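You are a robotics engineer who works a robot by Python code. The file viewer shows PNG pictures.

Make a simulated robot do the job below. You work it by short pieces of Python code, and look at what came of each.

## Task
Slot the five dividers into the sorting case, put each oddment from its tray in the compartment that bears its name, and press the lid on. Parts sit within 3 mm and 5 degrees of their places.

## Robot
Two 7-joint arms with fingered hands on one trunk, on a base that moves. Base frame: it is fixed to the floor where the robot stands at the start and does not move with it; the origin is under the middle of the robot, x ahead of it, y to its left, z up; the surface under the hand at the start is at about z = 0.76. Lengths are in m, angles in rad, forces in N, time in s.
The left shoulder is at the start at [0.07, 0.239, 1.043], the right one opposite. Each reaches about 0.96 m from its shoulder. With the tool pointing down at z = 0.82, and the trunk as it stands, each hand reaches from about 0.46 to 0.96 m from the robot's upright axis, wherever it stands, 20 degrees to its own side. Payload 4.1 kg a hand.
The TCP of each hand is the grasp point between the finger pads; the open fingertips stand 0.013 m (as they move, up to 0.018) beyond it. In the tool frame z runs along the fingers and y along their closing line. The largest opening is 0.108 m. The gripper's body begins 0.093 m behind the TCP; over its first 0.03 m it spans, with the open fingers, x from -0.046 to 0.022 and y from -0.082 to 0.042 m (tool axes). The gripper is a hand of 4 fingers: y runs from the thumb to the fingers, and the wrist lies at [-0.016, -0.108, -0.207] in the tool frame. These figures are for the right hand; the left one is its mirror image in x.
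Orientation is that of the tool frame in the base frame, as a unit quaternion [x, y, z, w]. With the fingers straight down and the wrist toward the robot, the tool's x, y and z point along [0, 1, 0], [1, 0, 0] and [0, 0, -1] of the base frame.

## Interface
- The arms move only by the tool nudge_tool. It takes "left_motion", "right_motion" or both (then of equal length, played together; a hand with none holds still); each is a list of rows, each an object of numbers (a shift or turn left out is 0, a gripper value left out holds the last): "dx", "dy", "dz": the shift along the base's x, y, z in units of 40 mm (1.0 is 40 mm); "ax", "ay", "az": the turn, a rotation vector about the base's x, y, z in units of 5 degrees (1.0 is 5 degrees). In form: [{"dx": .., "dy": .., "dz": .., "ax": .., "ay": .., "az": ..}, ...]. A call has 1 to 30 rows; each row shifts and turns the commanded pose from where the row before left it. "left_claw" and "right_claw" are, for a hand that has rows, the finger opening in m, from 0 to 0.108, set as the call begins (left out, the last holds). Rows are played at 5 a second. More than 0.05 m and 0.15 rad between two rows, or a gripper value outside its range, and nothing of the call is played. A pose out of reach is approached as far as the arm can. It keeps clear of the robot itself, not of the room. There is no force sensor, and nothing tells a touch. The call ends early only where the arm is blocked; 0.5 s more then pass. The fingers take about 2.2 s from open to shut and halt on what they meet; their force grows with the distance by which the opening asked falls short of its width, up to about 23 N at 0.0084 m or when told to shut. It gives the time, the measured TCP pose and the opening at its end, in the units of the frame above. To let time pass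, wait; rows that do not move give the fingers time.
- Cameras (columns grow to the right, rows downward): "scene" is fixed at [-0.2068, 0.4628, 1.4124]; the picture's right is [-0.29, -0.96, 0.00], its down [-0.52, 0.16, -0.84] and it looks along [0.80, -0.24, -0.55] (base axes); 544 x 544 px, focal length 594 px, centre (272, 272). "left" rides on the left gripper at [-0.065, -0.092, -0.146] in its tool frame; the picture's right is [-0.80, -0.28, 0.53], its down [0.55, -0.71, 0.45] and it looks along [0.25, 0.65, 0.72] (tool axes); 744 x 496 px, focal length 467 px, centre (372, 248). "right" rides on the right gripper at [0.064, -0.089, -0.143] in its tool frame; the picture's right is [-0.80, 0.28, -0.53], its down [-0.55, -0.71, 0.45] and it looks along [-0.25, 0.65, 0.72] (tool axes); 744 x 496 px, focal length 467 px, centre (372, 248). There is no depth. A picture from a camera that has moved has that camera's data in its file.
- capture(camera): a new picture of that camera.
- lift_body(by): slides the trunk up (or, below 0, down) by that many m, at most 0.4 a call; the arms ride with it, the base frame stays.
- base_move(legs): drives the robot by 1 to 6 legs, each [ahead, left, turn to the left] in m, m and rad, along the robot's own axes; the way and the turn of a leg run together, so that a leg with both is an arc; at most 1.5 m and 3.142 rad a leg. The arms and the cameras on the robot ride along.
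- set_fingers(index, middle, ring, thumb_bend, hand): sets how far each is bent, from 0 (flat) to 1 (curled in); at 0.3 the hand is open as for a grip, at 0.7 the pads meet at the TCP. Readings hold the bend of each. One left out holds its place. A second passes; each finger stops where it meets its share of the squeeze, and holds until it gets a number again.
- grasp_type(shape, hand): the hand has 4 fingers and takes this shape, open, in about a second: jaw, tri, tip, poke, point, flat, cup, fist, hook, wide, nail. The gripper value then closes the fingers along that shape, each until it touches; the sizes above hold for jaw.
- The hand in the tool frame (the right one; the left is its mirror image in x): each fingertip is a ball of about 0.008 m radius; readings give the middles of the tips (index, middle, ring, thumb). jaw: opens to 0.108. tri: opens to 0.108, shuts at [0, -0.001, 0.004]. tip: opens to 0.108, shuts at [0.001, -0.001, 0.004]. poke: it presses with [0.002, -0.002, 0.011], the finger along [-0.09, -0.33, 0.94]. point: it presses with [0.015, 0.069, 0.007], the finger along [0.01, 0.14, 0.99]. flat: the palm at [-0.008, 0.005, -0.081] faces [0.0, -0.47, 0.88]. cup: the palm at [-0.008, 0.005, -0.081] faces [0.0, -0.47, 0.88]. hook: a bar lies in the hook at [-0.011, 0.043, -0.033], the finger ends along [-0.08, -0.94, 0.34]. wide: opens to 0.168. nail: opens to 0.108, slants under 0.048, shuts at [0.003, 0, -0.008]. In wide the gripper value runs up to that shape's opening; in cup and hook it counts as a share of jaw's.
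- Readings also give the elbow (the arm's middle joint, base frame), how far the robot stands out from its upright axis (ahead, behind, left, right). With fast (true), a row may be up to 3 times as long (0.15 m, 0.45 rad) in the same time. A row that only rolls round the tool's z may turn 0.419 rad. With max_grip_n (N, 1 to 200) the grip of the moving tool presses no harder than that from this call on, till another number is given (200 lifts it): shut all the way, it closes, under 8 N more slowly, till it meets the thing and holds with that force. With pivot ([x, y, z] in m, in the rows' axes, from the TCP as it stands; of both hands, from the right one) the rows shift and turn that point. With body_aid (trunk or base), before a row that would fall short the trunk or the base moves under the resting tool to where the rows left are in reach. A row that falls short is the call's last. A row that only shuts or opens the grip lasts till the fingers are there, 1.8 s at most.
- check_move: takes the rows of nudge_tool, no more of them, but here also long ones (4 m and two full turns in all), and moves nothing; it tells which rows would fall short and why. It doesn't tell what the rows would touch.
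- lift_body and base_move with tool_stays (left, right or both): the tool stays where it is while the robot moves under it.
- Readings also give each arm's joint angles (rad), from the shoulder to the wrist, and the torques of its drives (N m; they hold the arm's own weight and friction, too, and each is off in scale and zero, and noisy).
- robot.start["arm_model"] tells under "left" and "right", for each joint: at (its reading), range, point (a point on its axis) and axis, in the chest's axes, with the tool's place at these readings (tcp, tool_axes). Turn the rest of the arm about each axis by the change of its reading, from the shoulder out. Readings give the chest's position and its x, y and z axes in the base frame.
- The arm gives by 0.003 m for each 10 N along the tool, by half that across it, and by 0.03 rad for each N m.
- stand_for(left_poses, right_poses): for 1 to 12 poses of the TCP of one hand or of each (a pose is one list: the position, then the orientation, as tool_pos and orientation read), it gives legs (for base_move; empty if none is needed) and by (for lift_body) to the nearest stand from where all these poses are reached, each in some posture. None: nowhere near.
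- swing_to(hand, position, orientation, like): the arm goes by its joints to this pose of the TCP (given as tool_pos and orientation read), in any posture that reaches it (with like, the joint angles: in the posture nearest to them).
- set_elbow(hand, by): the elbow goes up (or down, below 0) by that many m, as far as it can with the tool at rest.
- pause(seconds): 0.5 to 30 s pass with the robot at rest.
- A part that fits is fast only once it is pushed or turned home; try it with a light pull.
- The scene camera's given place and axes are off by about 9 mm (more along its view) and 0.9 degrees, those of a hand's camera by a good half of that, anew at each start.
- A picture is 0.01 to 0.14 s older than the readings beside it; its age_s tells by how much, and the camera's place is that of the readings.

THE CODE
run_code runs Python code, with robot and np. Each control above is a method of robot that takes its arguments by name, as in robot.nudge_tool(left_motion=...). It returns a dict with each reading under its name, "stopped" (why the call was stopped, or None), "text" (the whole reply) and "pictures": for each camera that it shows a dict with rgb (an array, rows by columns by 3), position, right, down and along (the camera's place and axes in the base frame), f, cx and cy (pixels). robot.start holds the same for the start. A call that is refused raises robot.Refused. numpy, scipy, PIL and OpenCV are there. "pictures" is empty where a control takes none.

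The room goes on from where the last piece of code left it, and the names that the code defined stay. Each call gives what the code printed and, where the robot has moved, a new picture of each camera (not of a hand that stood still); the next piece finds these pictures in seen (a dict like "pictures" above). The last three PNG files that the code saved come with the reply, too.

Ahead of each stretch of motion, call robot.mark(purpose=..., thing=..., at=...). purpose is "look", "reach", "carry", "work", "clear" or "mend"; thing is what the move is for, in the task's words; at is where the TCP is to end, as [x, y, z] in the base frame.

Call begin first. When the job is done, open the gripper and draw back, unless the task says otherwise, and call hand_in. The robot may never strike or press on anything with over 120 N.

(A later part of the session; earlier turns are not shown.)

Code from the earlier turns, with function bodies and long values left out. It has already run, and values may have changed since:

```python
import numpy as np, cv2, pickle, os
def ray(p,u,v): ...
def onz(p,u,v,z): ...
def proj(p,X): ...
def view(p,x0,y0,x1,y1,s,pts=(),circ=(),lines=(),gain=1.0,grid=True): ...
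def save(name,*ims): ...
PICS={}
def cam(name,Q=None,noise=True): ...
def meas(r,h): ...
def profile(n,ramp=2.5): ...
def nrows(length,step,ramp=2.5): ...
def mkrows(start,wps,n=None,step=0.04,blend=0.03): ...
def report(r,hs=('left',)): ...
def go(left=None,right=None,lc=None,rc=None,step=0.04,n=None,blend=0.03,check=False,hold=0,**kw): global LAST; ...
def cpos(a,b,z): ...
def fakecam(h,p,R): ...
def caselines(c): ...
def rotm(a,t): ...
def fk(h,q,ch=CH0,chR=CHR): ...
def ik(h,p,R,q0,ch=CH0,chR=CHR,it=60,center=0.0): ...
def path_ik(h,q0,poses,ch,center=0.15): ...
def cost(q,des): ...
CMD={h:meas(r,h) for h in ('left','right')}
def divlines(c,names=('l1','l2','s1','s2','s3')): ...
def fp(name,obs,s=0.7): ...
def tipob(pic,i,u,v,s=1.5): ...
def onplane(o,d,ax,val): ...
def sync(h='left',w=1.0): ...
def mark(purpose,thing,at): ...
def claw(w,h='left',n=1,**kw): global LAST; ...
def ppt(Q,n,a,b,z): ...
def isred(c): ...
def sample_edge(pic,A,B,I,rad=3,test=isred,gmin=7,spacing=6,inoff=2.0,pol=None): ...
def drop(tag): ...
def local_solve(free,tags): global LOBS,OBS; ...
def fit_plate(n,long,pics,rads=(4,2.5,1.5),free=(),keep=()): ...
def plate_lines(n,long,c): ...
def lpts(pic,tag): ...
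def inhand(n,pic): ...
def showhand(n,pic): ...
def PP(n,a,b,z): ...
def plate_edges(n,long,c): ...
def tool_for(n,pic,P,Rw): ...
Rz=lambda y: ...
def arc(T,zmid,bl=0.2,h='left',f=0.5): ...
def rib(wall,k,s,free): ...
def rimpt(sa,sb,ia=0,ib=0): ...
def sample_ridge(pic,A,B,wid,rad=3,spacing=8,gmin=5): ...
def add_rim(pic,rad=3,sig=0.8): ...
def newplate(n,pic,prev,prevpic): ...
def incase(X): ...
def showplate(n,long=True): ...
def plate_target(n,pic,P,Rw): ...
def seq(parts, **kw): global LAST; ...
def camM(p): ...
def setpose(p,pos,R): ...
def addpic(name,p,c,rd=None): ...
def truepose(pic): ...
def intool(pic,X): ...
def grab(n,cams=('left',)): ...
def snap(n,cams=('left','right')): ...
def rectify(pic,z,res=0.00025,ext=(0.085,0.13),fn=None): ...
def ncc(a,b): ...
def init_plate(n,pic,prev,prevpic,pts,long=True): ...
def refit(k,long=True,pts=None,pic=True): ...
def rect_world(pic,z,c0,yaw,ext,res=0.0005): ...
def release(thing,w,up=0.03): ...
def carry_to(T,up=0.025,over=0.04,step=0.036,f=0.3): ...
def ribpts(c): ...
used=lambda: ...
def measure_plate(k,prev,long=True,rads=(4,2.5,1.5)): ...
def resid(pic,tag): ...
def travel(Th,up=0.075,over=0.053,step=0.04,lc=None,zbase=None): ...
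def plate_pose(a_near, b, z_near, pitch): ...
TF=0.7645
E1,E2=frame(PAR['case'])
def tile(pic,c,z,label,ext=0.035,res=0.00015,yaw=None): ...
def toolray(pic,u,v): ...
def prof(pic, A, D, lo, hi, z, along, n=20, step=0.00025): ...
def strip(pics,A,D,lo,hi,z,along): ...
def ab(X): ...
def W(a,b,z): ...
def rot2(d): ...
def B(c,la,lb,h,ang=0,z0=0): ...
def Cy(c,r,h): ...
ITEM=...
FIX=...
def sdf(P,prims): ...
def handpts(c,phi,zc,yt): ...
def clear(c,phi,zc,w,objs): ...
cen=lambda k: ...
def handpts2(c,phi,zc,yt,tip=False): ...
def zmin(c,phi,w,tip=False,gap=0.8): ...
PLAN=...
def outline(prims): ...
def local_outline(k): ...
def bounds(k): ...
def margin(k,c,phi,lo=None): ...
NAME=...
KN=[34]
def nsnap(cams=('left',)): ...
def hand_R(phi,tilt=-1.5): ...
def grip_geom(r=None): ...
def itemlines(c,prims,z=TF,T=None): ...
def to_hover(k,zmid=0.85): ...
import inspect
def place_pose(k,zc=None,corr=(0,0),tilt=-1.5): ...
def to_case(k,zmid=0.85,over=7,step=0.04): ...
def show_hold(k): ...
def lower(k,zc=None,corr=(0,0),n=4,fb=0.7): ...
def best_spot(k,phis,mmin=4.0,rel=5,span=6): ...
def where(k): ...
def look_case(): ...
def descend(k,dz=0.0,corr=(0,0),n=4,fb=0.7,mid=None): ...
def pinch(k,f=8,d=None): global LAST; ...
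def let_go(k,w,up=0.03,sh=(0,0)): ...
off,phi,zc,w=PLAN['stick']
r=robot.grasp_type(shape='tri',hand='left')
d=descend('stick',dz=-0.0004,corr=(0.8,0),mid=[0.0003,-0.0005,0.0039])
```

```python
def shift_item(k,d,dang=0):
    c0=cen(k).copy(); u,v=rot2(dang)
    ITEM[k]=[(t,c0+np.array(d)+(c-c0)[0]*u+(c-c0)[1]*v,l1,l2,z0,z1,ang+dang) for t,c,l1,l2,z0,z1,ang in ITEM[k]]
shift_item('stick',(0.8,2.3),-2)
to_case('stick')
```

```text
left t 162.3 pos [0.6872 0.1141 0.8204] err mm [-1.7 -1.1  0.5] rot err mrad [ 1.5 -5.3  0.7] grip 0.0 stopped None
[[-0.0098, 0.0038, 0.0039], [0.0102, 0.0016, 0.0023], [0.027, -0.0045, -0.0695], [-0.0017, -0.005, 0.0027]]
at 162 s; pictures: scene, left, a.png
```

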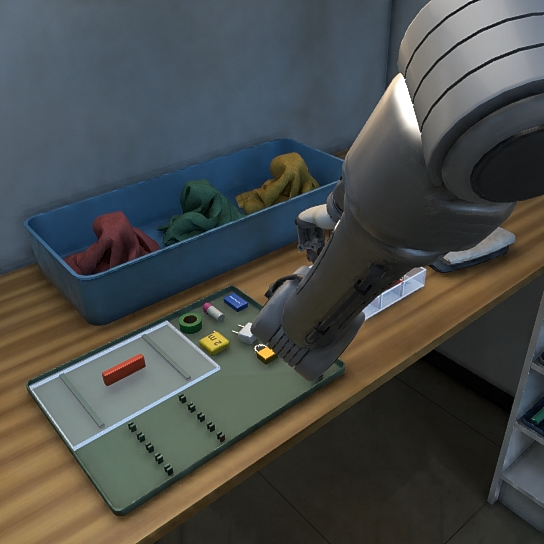

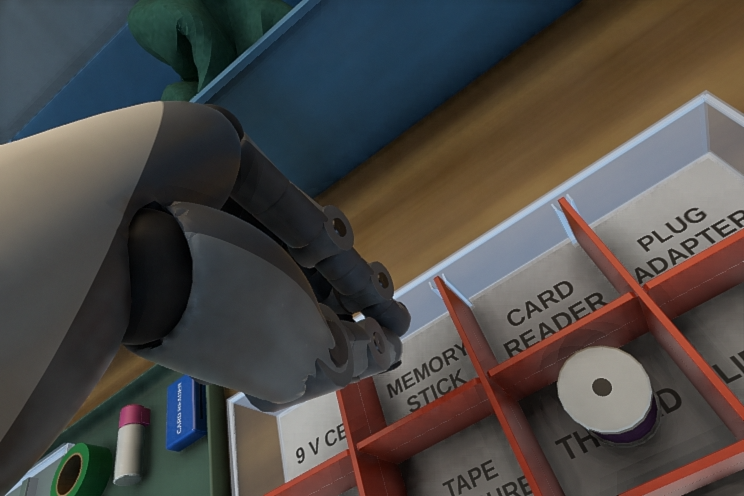

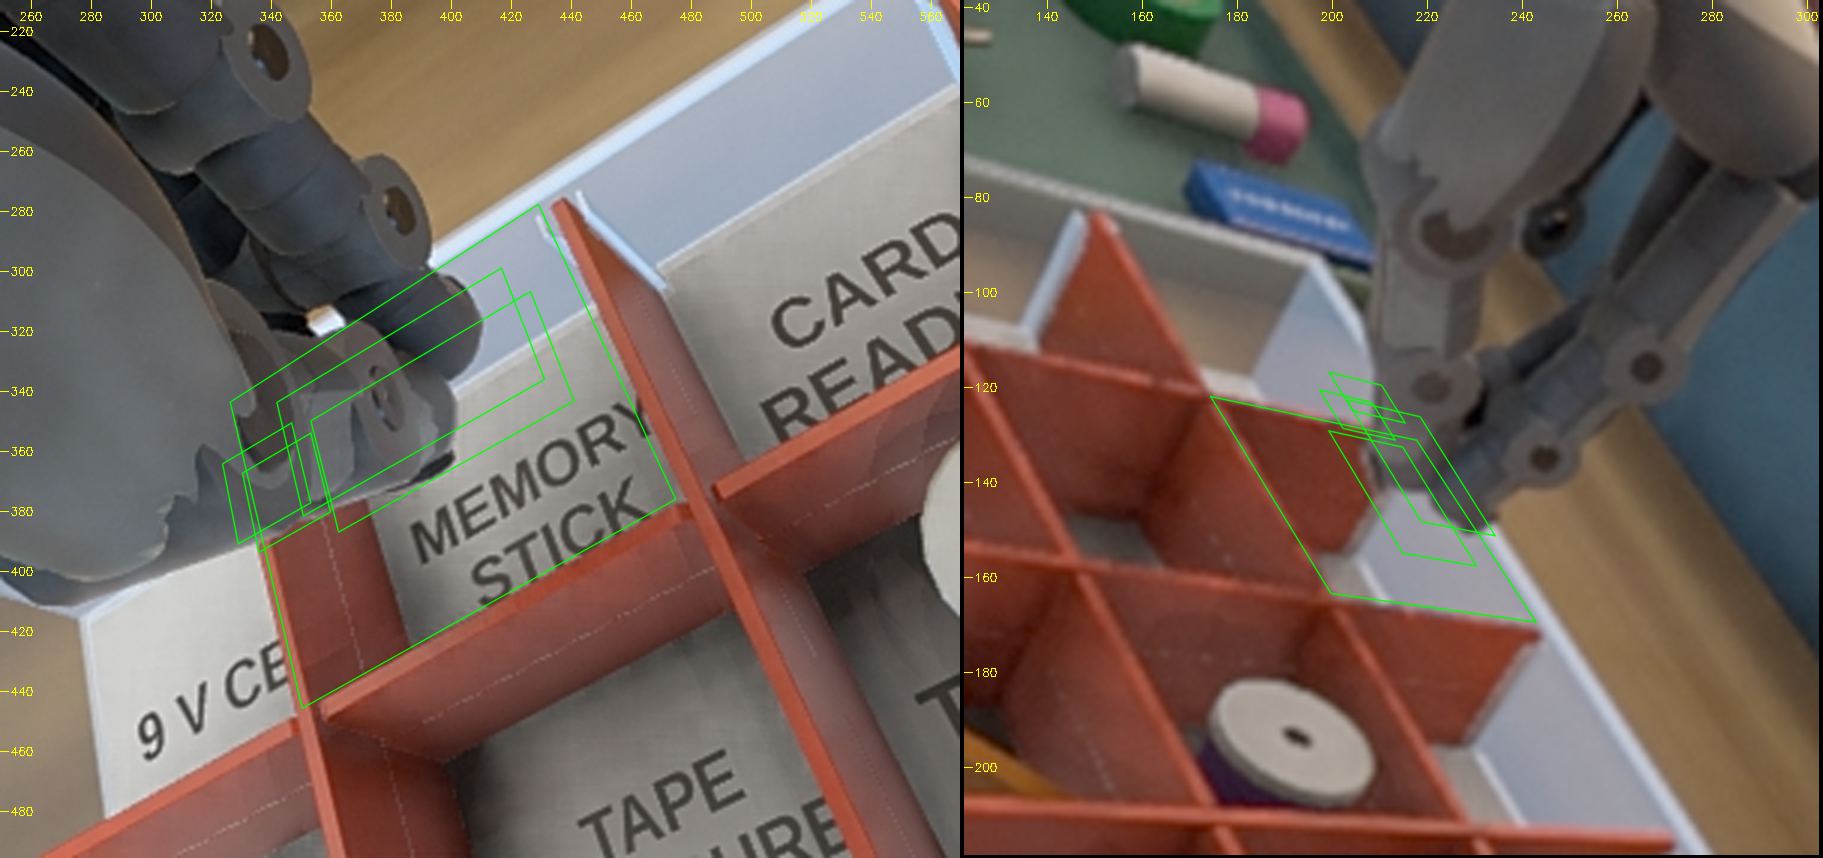

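```python
n=KN[0]; cr=cam('r%d'%n); 
s=robot.capture(camera='scene')['pictures']['scene']
save('a.png',view(cr,0,0,744,496,2,gain=1.5))
save('b.png',view(s,100,200,544,544,3,gain=1.5))
```

```text
at 162 s; pictures: a.png, b.png
```

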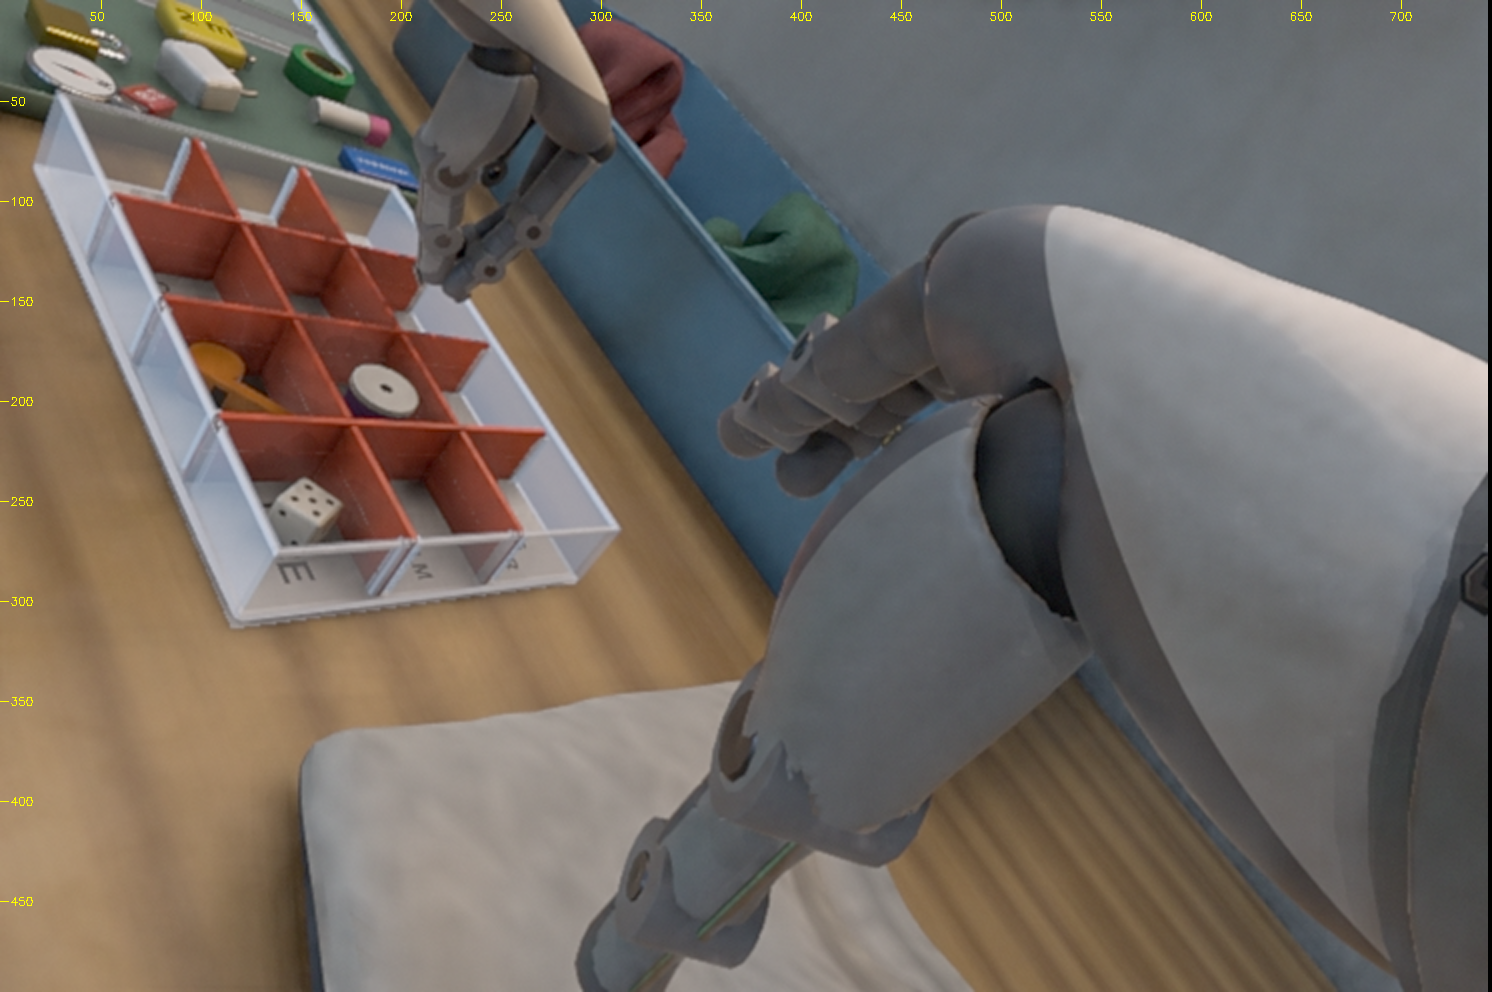

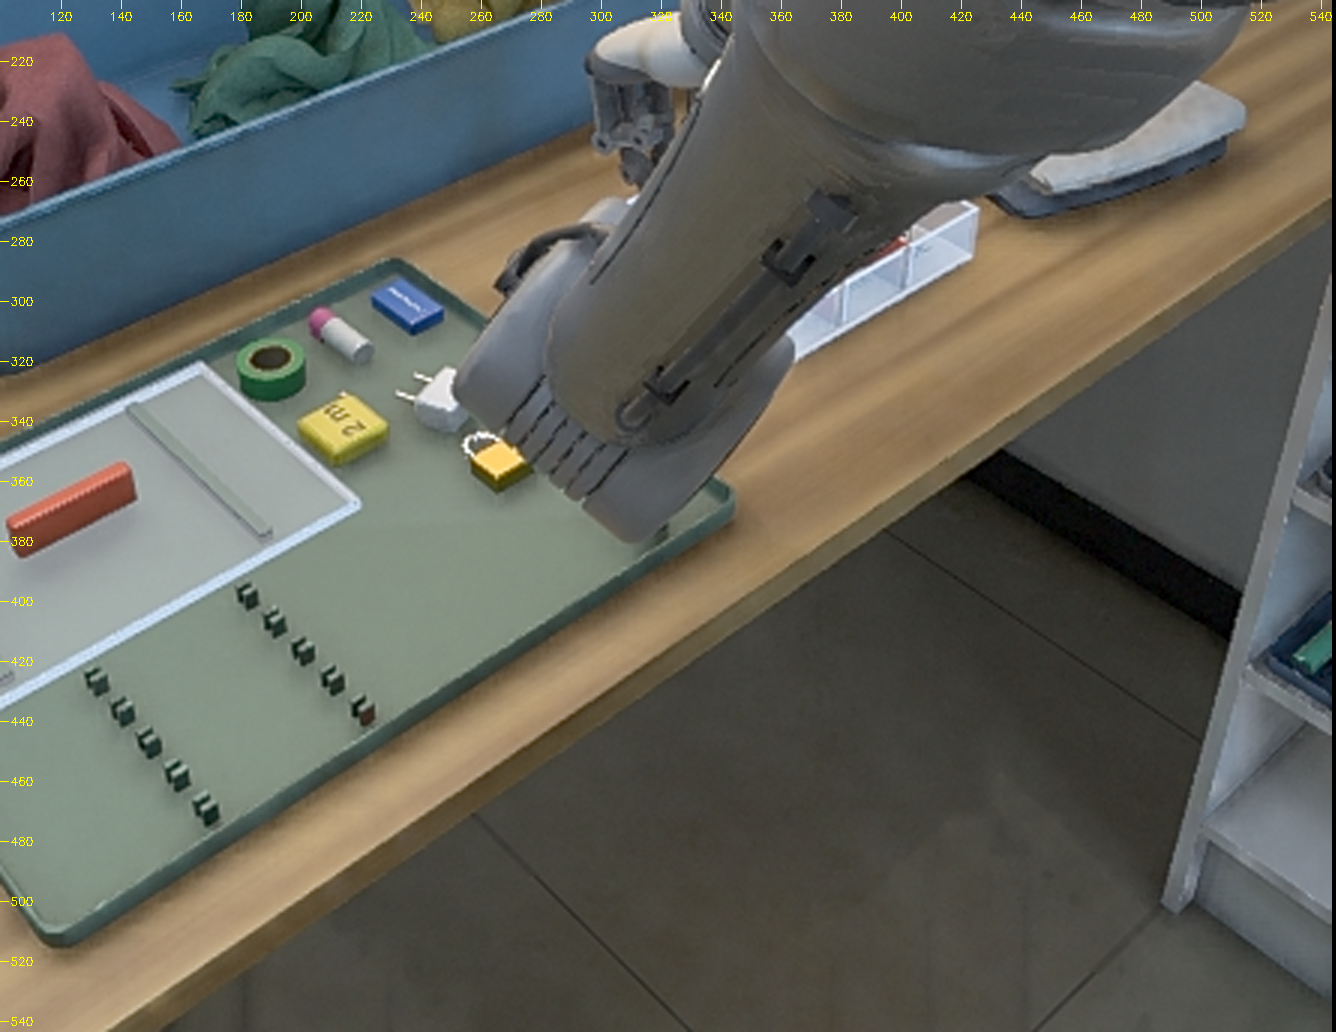

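```python
cr=cam('r%d'%KN[0]); co=cam('r%d'%(KN[0]-3)) if 'r%d'%(KN[0]-3) in PICS else None
L=sum([itemlines(cr,ITEM[k]) for k in ('compass','plug','padlock')],[])
print([k for k in PICS if k[0]=='r'][-6:])
save('a.png',view(cr,0,0,150,90,12,lines=L,gain=1.5))
save('b.png',view(cr,40,25,110,75,20,gain=1.5))
```

```text
['r49', 'r49_', 'r50', 'r50_', 'r53', 'r53_']
at 162 s; pictures: a.png, b.png
```

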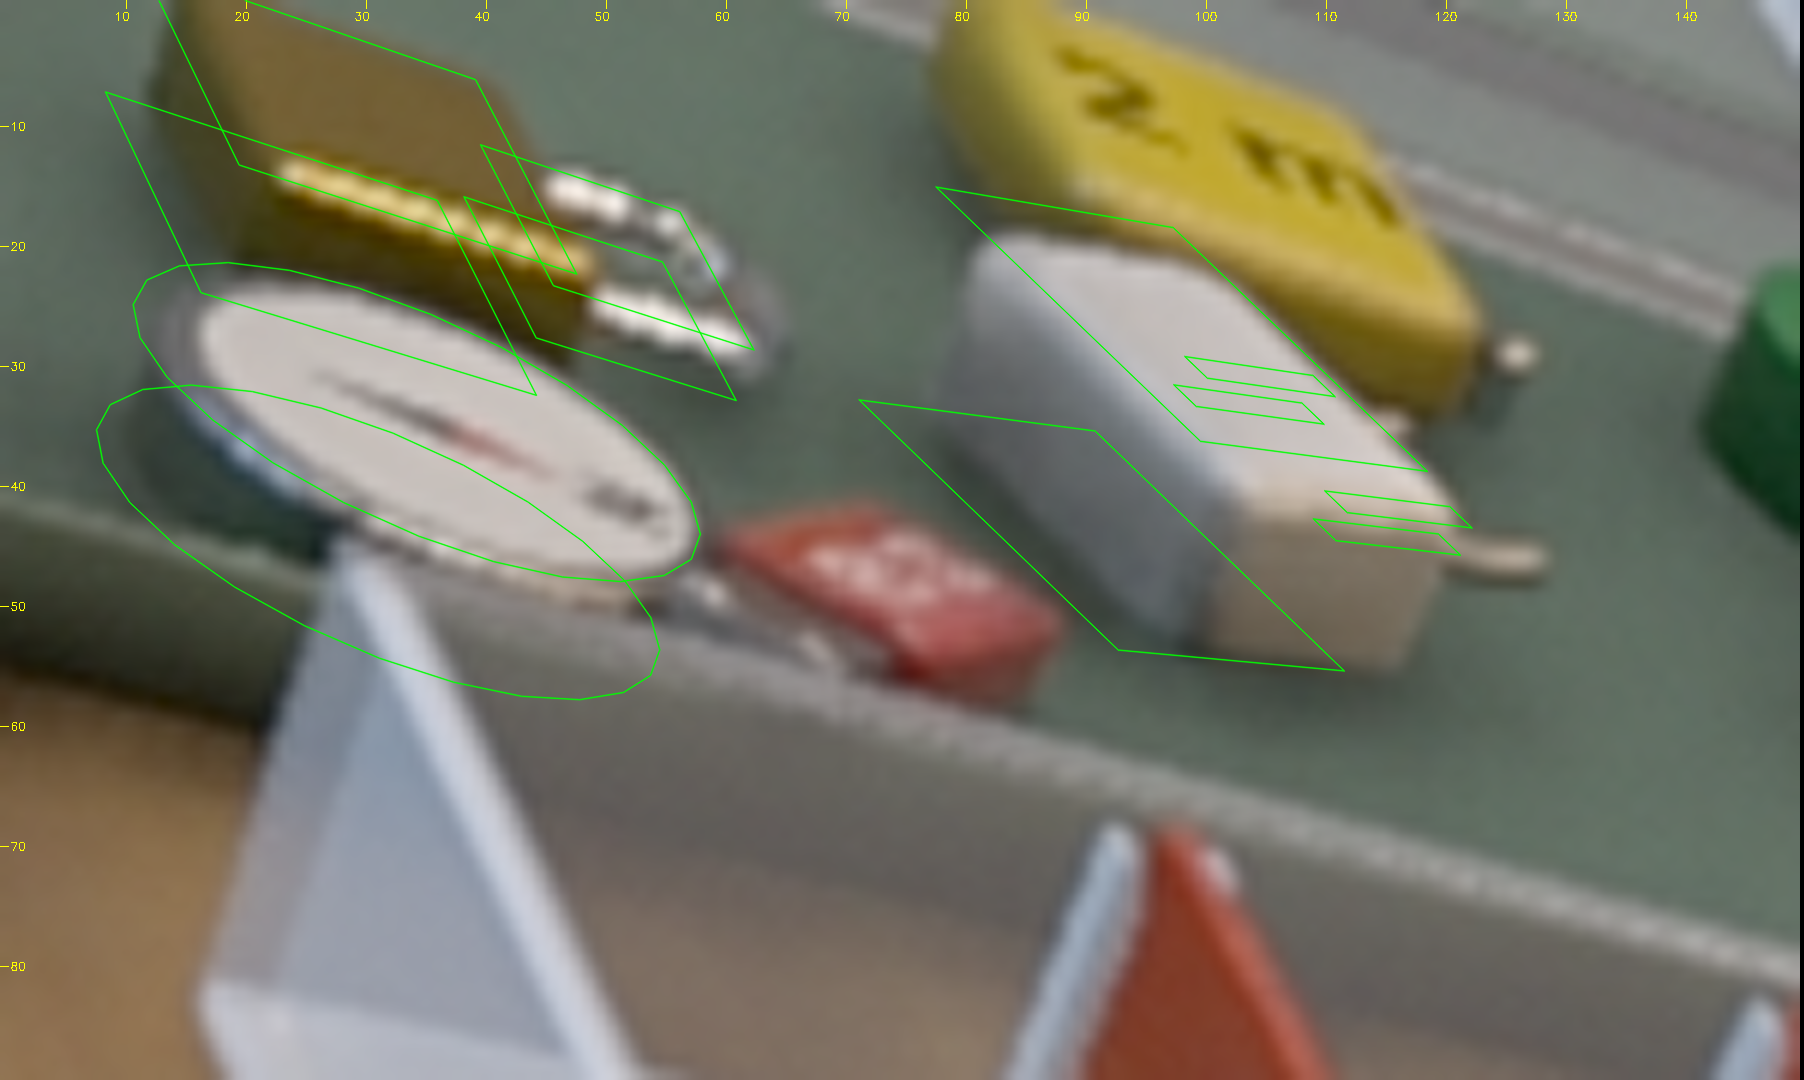

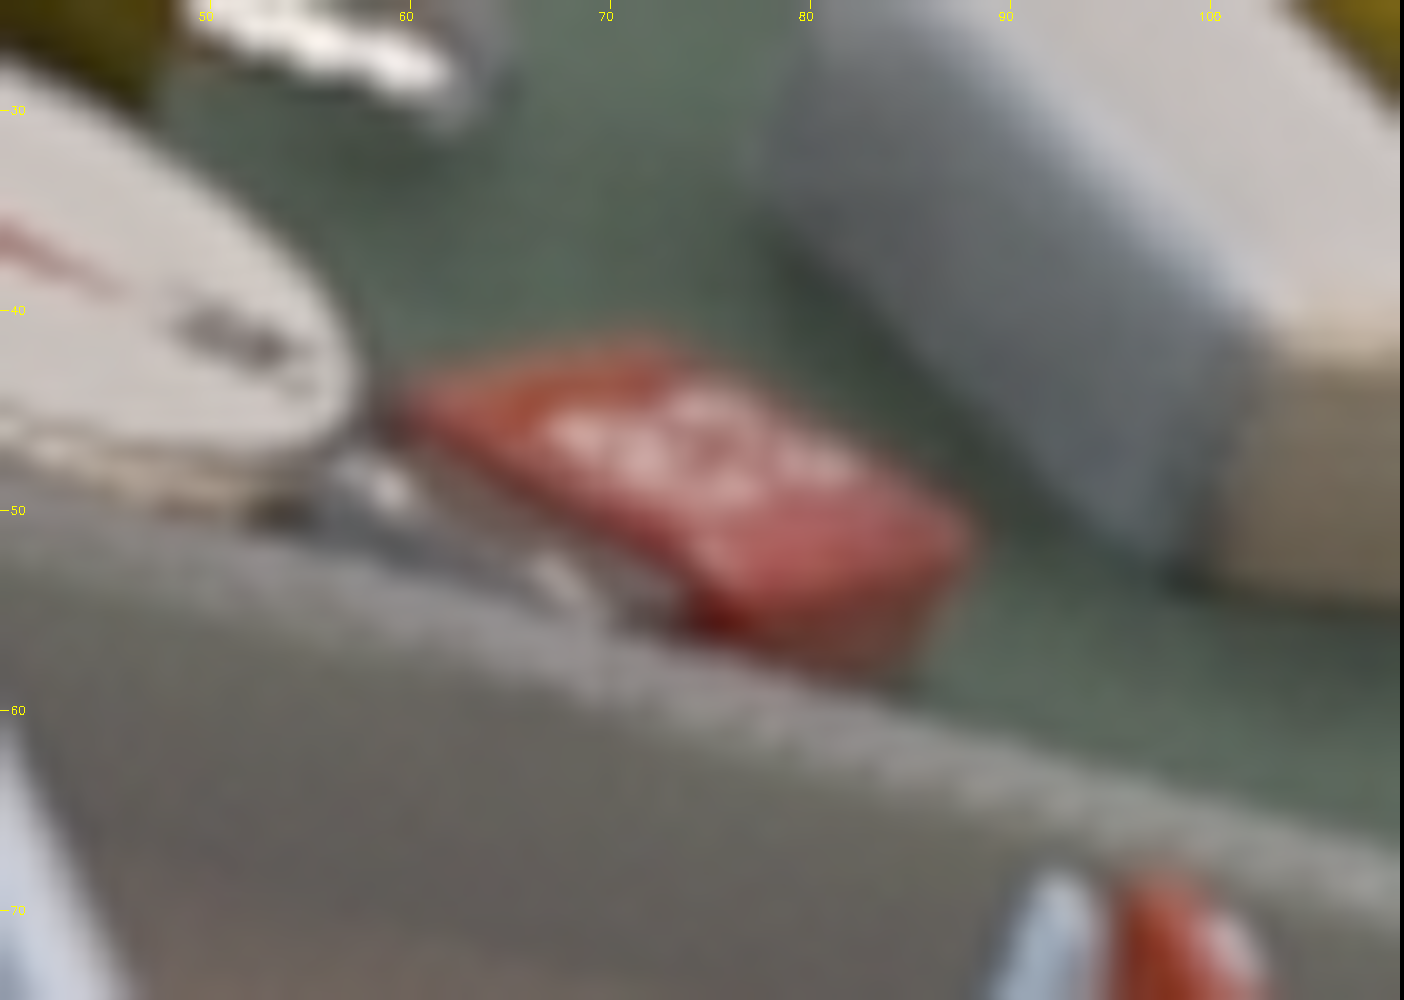

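```python
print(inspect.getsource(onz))
for q in [(59.5,45),(72,41.5),(88.5,51),(77,55.5),(58,48),(68,54),(55,50)]:
    print(q,ab(onz(cr,np.array(q)-[3,1.3],TF+0.008)).round(1))
print('compass',ab(onz(cr,np.array([37.,35.5])-[3,1.3],TF+0.011)).round(1),cen('compass'))
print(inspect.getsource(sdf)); print(FIX)
```

```text
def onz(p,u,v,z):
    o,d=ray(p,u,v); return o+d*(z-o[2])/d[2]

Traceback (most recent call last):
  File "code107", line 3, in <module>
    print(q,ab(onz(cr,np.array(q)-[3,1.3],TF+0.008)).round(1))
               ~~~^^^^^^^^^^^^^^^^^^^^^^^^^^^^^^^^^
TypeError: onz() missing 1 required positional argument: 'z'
at 162 s; pictures: none, as the robot has not moved
```

```python
for q in [(59.5,45),(72,41.5),(88.5,51),(77,55.5),(58,48),(68,54),(55,50)]:
    print(q,ab(onz(cr,*(np.array(q)-[3,1.3]),TF+0.008)).round(1))
print('compass',ab(onz(cr,*(np.array([37.,35.5])-[3,1.3]),TF+0.011)).round(1),cen('compass'))
print(FIX)
```

```text
(59.5, 45) [-29.9 191.9]
(72, 41.5) [-14.7 206.6]
(88.5, 51) [ -2.  197.2]
(77, 55.5) [-17.4 181.3]
(58, 48) [-33.  185.2]
(68, 54) [-26.  179.2]
(55, 50) [-37.  179.8]
compass [-49.5 191.6] [-48.8906 191.1633]
{'rimR': [('b', array([-48.8906, 162.1633]), 300.0, 1.25, 0, 11, 0)], 'rimF': [('b', array([158.0837, 300.    ]), 1.5, 300.0, 0, 11, 0)], 'lid': [('b', array([ 64.8724, 439.5911]), 81.5, 125.0, 0, 7.5, 0)]}
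at 162 s; pictures: none, as the robot has not moved
```

```python
PLAN['compass']=((0,0),45,8.3,47)
R=hand_R(45,0); p=CMD['left'][0]; Ph=W(*cen('compass'),0.825)
wps=[(np.r_[p[:2],0.84],None,0.03),(np.r_[Ph[:2],0.84],R,0.03),(Ph,R)]
r=go(left=wps+[(W(*cen('compass'),0.77),R),(W(*cen('compass'),0.85),R),(W(-50,30,0.85),hand_R(50,0)),(W(-50,30,0.80),hand_R(50,0))],check=True)
mark('reach',NAME['compass'],W(*cen('compass'),TF+0.005))
r=go(left=wps,lc=0.06,step=0.042)
r=robot.grasp_type(shape='nail',hand='left'); LAST=r; print(r['left_fingertips'],r['left_shape'],r['left_grip_width'])
n=nsnap(('left','right')); c_=cam('l%d'%n)
save('a.png',view(c_,280,220,600,496,4,lines=sum([itemlines(c_,ITEM[k]) for k in ('compass','plug','padlock')],[]),gain=1.3))
```

```text
17 rows every row is in reach
left fingertips at the last pose, as now bent (base frame): [[0.604, 0.077, 0.797], [0.584, 0.081, 0.798], [0.565, 0.079, 0.871], [0.593, 0.07, 0.798]]
left t 164.8 pos [0.5321 0.2268 0.8256] err mm [0.4 1.5 0.6] rot err mrad [ 6.3  0.8 -3.5] grip 0.0602 stopped None
[[-0.0013, 0.0611, 0.0043], [0.0103, -0.0035, -0.0457], [0.0269, -0.0081, -0.0603], [0.0064, -0.0604, 0.0026]] nail 0.1029
at 166 s; pictures: scene, left, a.png
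```

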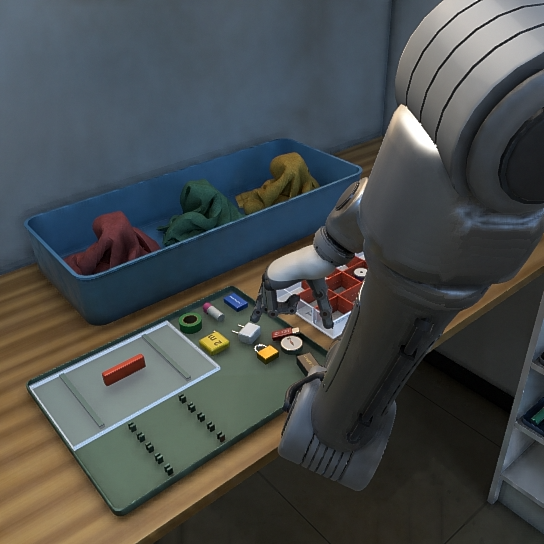

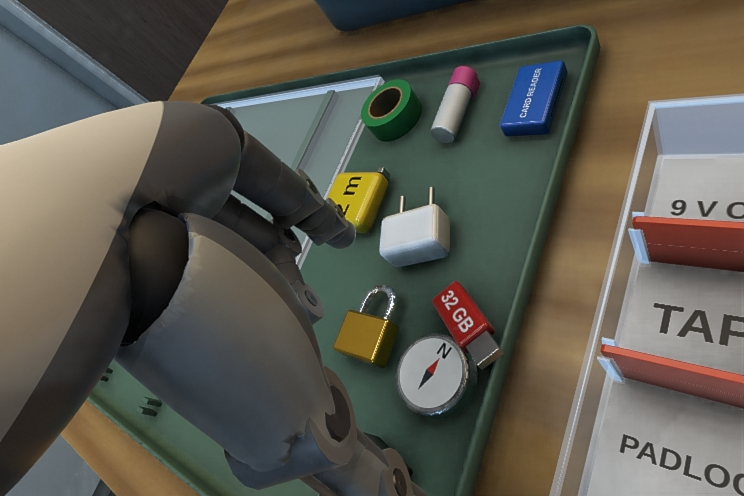

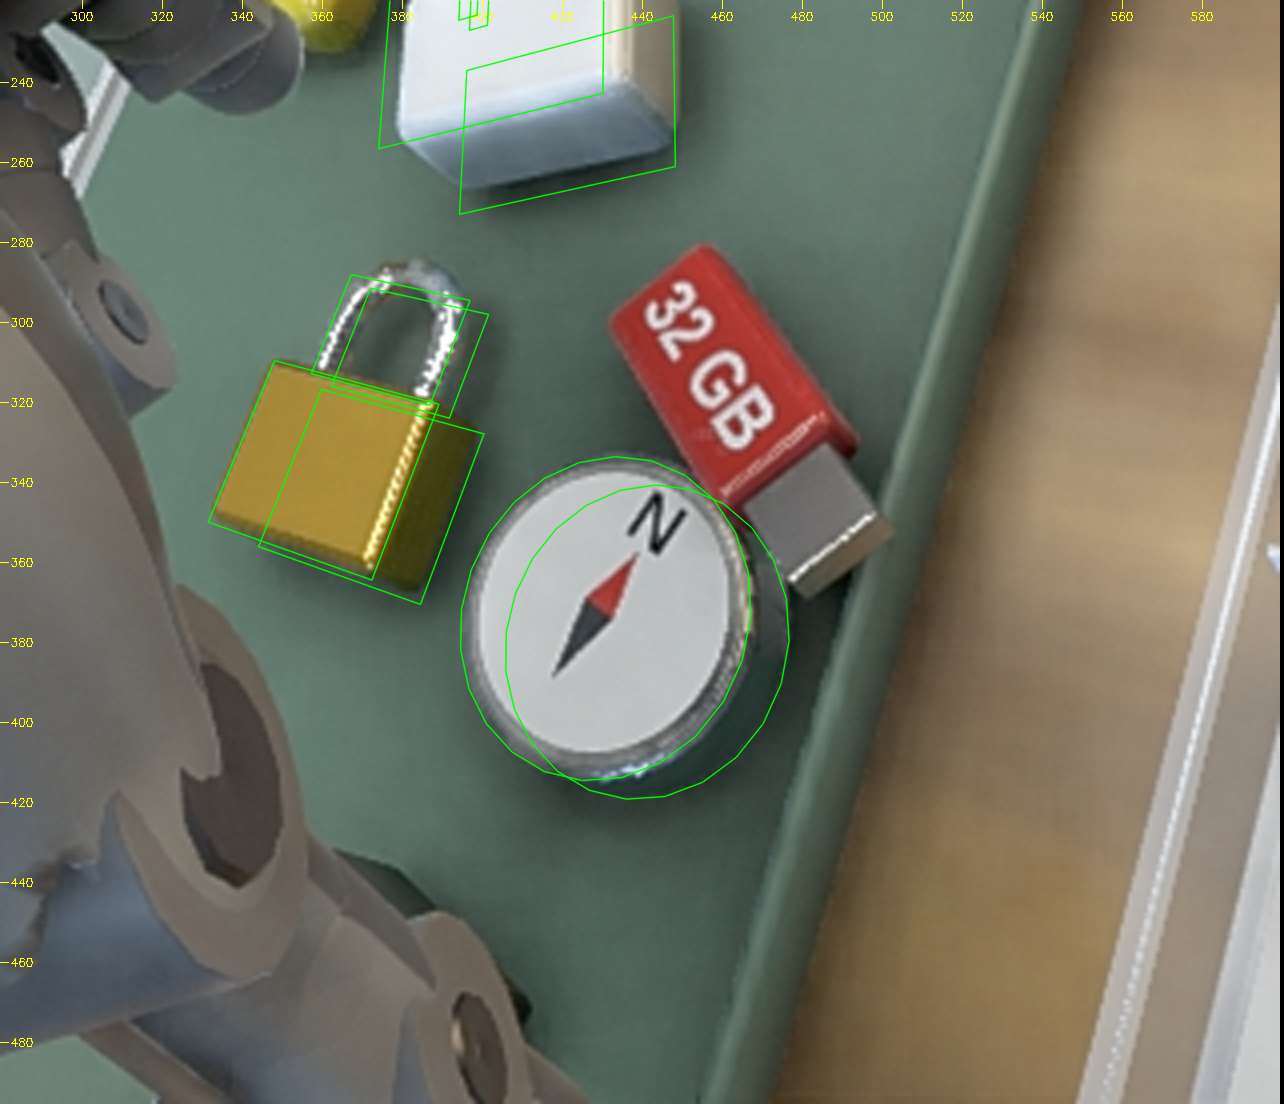

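```python
from scipy.optimize import least_squares
c_=cam('l%d'%KN[0])
def stickpt(x,l,w,h):
    a,b,yaw,t=x; u,v=rot2(yaw); tt=np.radians(t)
    L=l*np.cos(tt)-h*np.sin(tt); H=l*np.sin(tt)+h*np.cos(tt); q=np.array([a,b])+L*u+w*v
    return W(*q,TF+H/1000)
OB=[((0.7,-7.7,7.5),(432.5,299)),((0.7,7.7,7.5),(455,281)),((36,-7.7,7.5),(460,345)),((36,7.7,7.5),(487,324)),((48,-6,6.2),(476,364)),((48,6,6.2),(498,347))]
f=lambda x:np.concatenate([proj(c_,stickpt(x,*P))-q for P,q in OB])
s=least_squares(f,[-8,202,-120,12]); print(s.x,s.fun.round(1)); STK=s.x
for P in [(0,-8.5,8),(0,8.5,8),(36.5,-8.5,8),(36.5,8.5,8),(48,0,1.8)]: X=stickpt(STK,*P); print(P,ab(X).round(1),round((X[2]-TF)*1000,1))
R=hand_R(42,0); Ph=W(*cen('compass'),0.797)
r=go(left=[(Ph,R)],lc=0.045,n=7); print(r['left_fingertips'],r['left_bend'])
n=nsnap(('left','right')); c_=cam('l%d'%n)
save('a.png',view(c_,280,220,600,496,3,lines=sum([itemlines(c_,ITEM[k]) for k in ('compass','padlock')],[]),gain=1.3),view(cam('r%d'%n),0,0,130,100,7,gain=1.5))
```

```text
[  -8.265   199.8359 -126.947    14.4756] [-0.6  0.4  0.6 -0.9 -0.3  0.9  0.1  0.3 -0.3 -0.2  0.3 -0.6]
(0, -8.5, 8) [-13.9 206.5] 7.7
(0, 8.5, 8) [ -0.3 196.3] 7.7
(36.5, -8.5, 8) [-35.1 178.3] 16.9
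(36.5, 8.5, 8) [-21.5 168.1] 16.9
(48, 0, 1.8) [-35.9 163.1] 13.7
left t 167.6 pos [0.5307 0.2253 0.7982] err mm [-1.  -0.   1.2] rot err mrad [ 1.1 -4.3 -4.1] grip 0.0467 stopped None
[[-0.0011, 0.0287, -0.0083], [0.0099, -0.0038, -0.0507], [0.0268, -0.0075, -0.0611], [0.0014, -0.0307, -0.0076]] [0.61, 0.93, 0.96, 0.31]
at 168 s; pictures: scene, left, a.png
```

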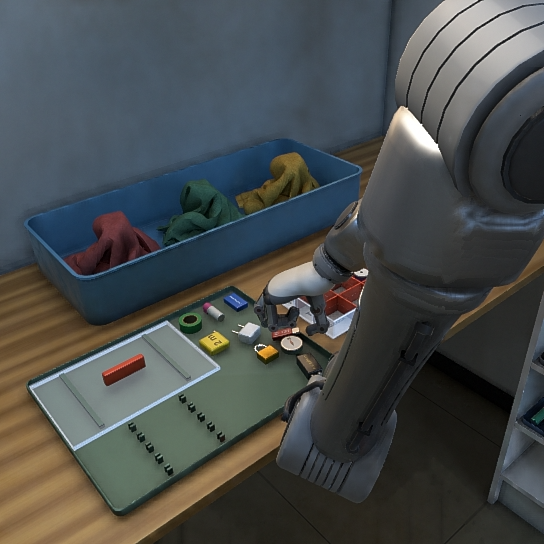

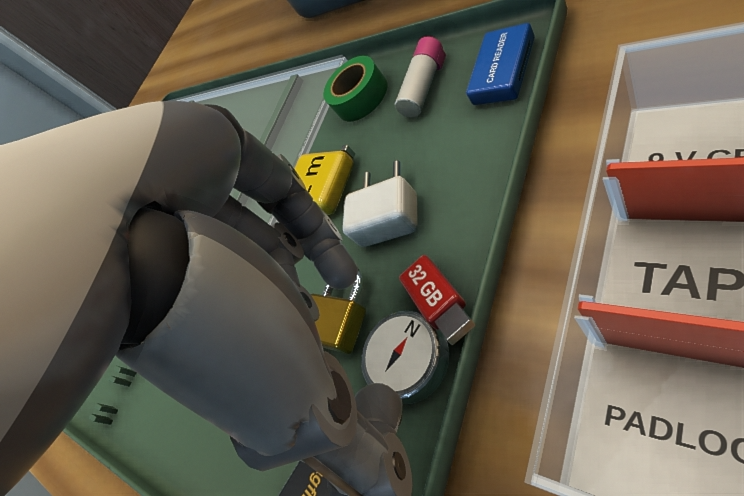

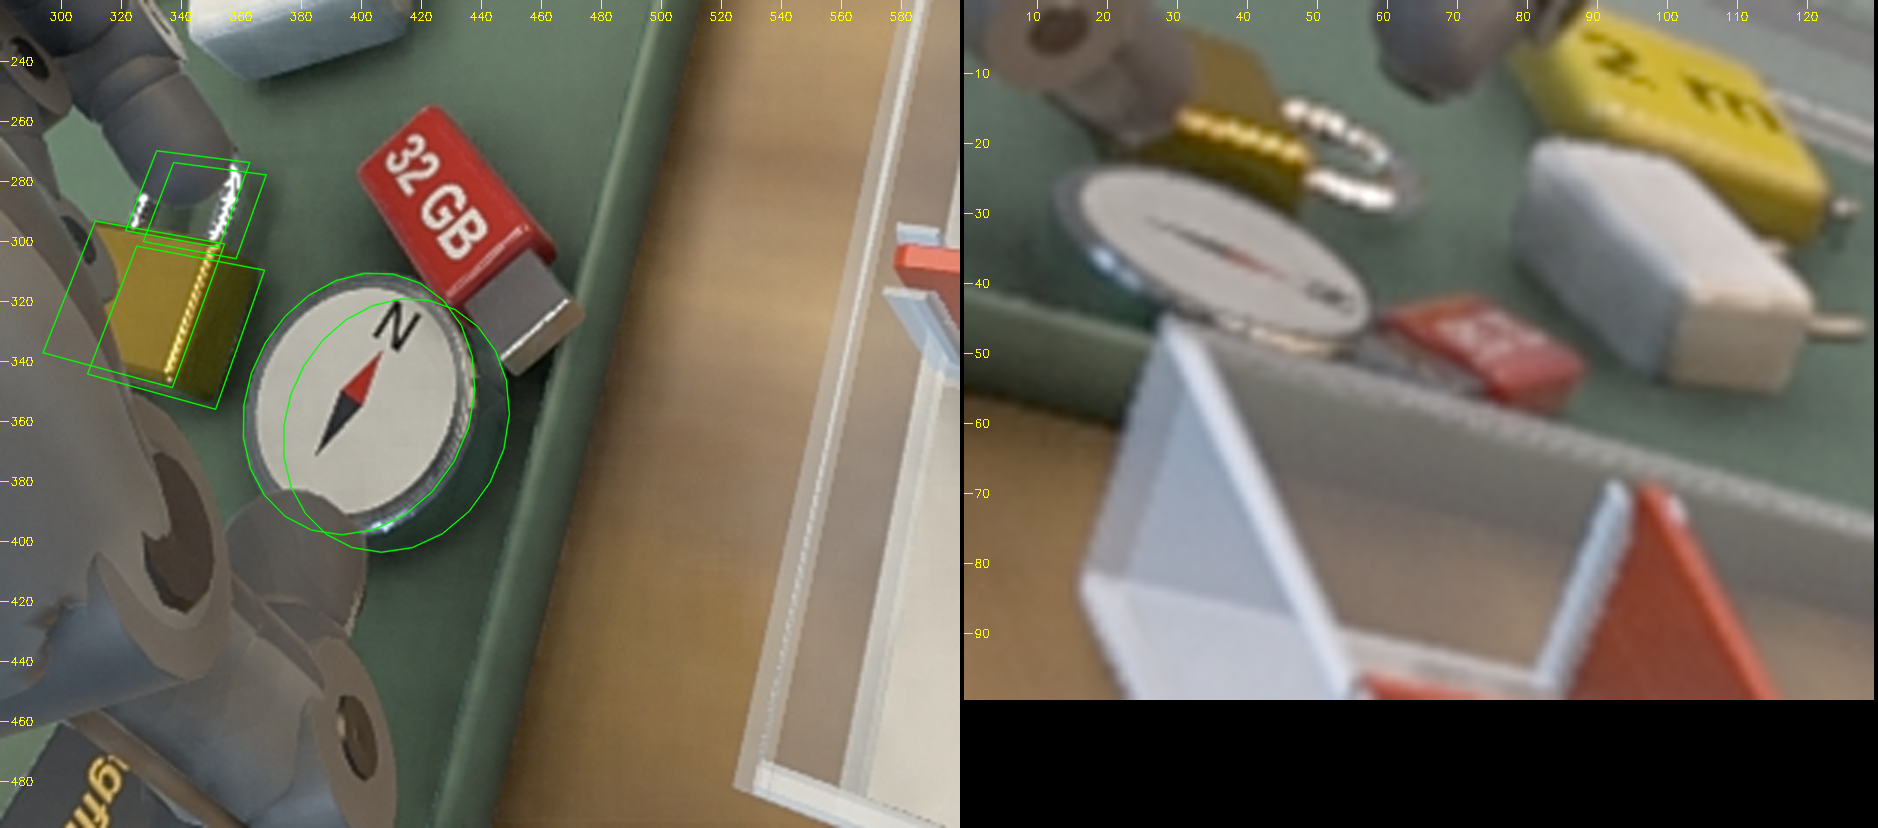

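```python
n=KN[0]; c_=cam('l%d'%n); p,R=meas(LAST,'left')
def on_x(c,u,v,x):
    o,d=ray(c,u,v); o=R.inv().apply(o-p); d=R.inv().apply(d); return ((o+d*(x-o[0])/d[0])*1000).round(1)
print('thumb IP',on_x(c_,399,465,-0.008),'thumb MP',on_x(c_,340,403,-0.009))
s=robot.capture(camera='scene')['pictures']['scene']; addpic('s%d'%n,s,'scene'); cs=cam('s%d'%n)
tips=[p+R.apply(t) for t in LAST['left_fingertips']]
save('a.png',view(cs,245,275,345,365,10,pts=[proj(cs,t) for t in tips],gain=1.6),view(c_,260,150,460,496,2.6,pts=[proj(c_,t) for t in tips],gain=1.6))
```

```text
thumb IP [ -8.  -54.4 -22.8] thumb MP [ -9.  -42.2 -46.2]
at 168 s; pictures: a.png
```

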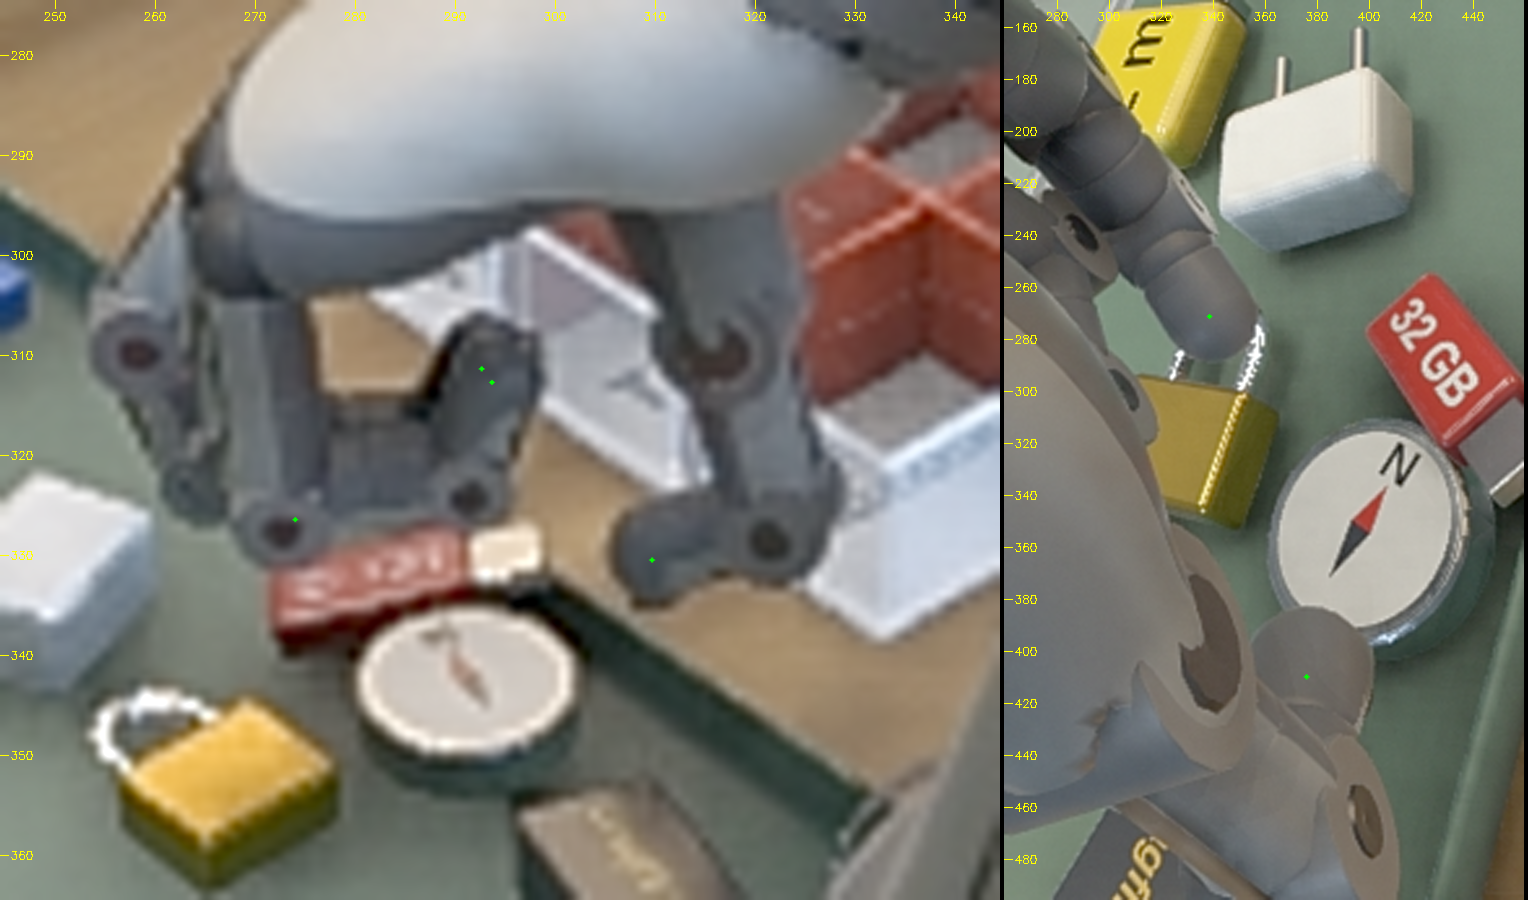

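```python
PLAN['compass']=((0,0),37,7.8,42)
R=hand_R(37); p=CMD['left'][0]
r=go(left=[(np.r_[p[:2],0.812],R)],n=3)
r=robot.grasp_type(shape='tip',hand='left'); LAST=r
r=go(left=[(W(*cen('compass'),0.802),R)],lc=0.042,n=7); print(r['left_fingertips'])
n=nsnap(('left',)); c_=cam('l%d'%n)
def tipcirc(c,k,h,mid=None):
    # where the balls will stand at grasp height
    off,phi,zc,w=PLAN[k]; R=hand_R(phi); m,t=grip_geom(); G=W(*(cen(k)+off),TF+zc/1000)-R.apply(m); out=[]
    for x in t:
        X=G+R.apply(x); P=np.array([X+0.008*np.array([np.cos(a),np.sin(a),0]) for a in np.linspace(0,2*np.pi,17)]); q=proj(c,P); out+=list(zip(q[:-1],q[1:]))
    return out
save('a.png',view(c_,280,220,600,496,4,lines=itemlines(c_,ITEM['compass'])+tipcirc(c_,'compass',8),gain=1.3))
```

```text
left t 168.6 pos [0.5321 0.224  0.8135] err mm [ 0.4 -1.3  1.5] rot err mrad [5.3 1.4 0.7] grip 0.0467 stopped None
left t 172.5 pos [0.5307 0.2247 0.8025] err mm [-1.  -0.6  0.5] rot err mrad [3.3 1.9 2.7] grip 0.0426 stopped None
[[0.0002, 0.0286, 0.0046], [0.0099, -0.0038, -0.0507], [0.0268, -0.0082, -0.06], [0.0021, -0.0295, 0.003]]
at 173 s; pictures: scene, left, a.png
```

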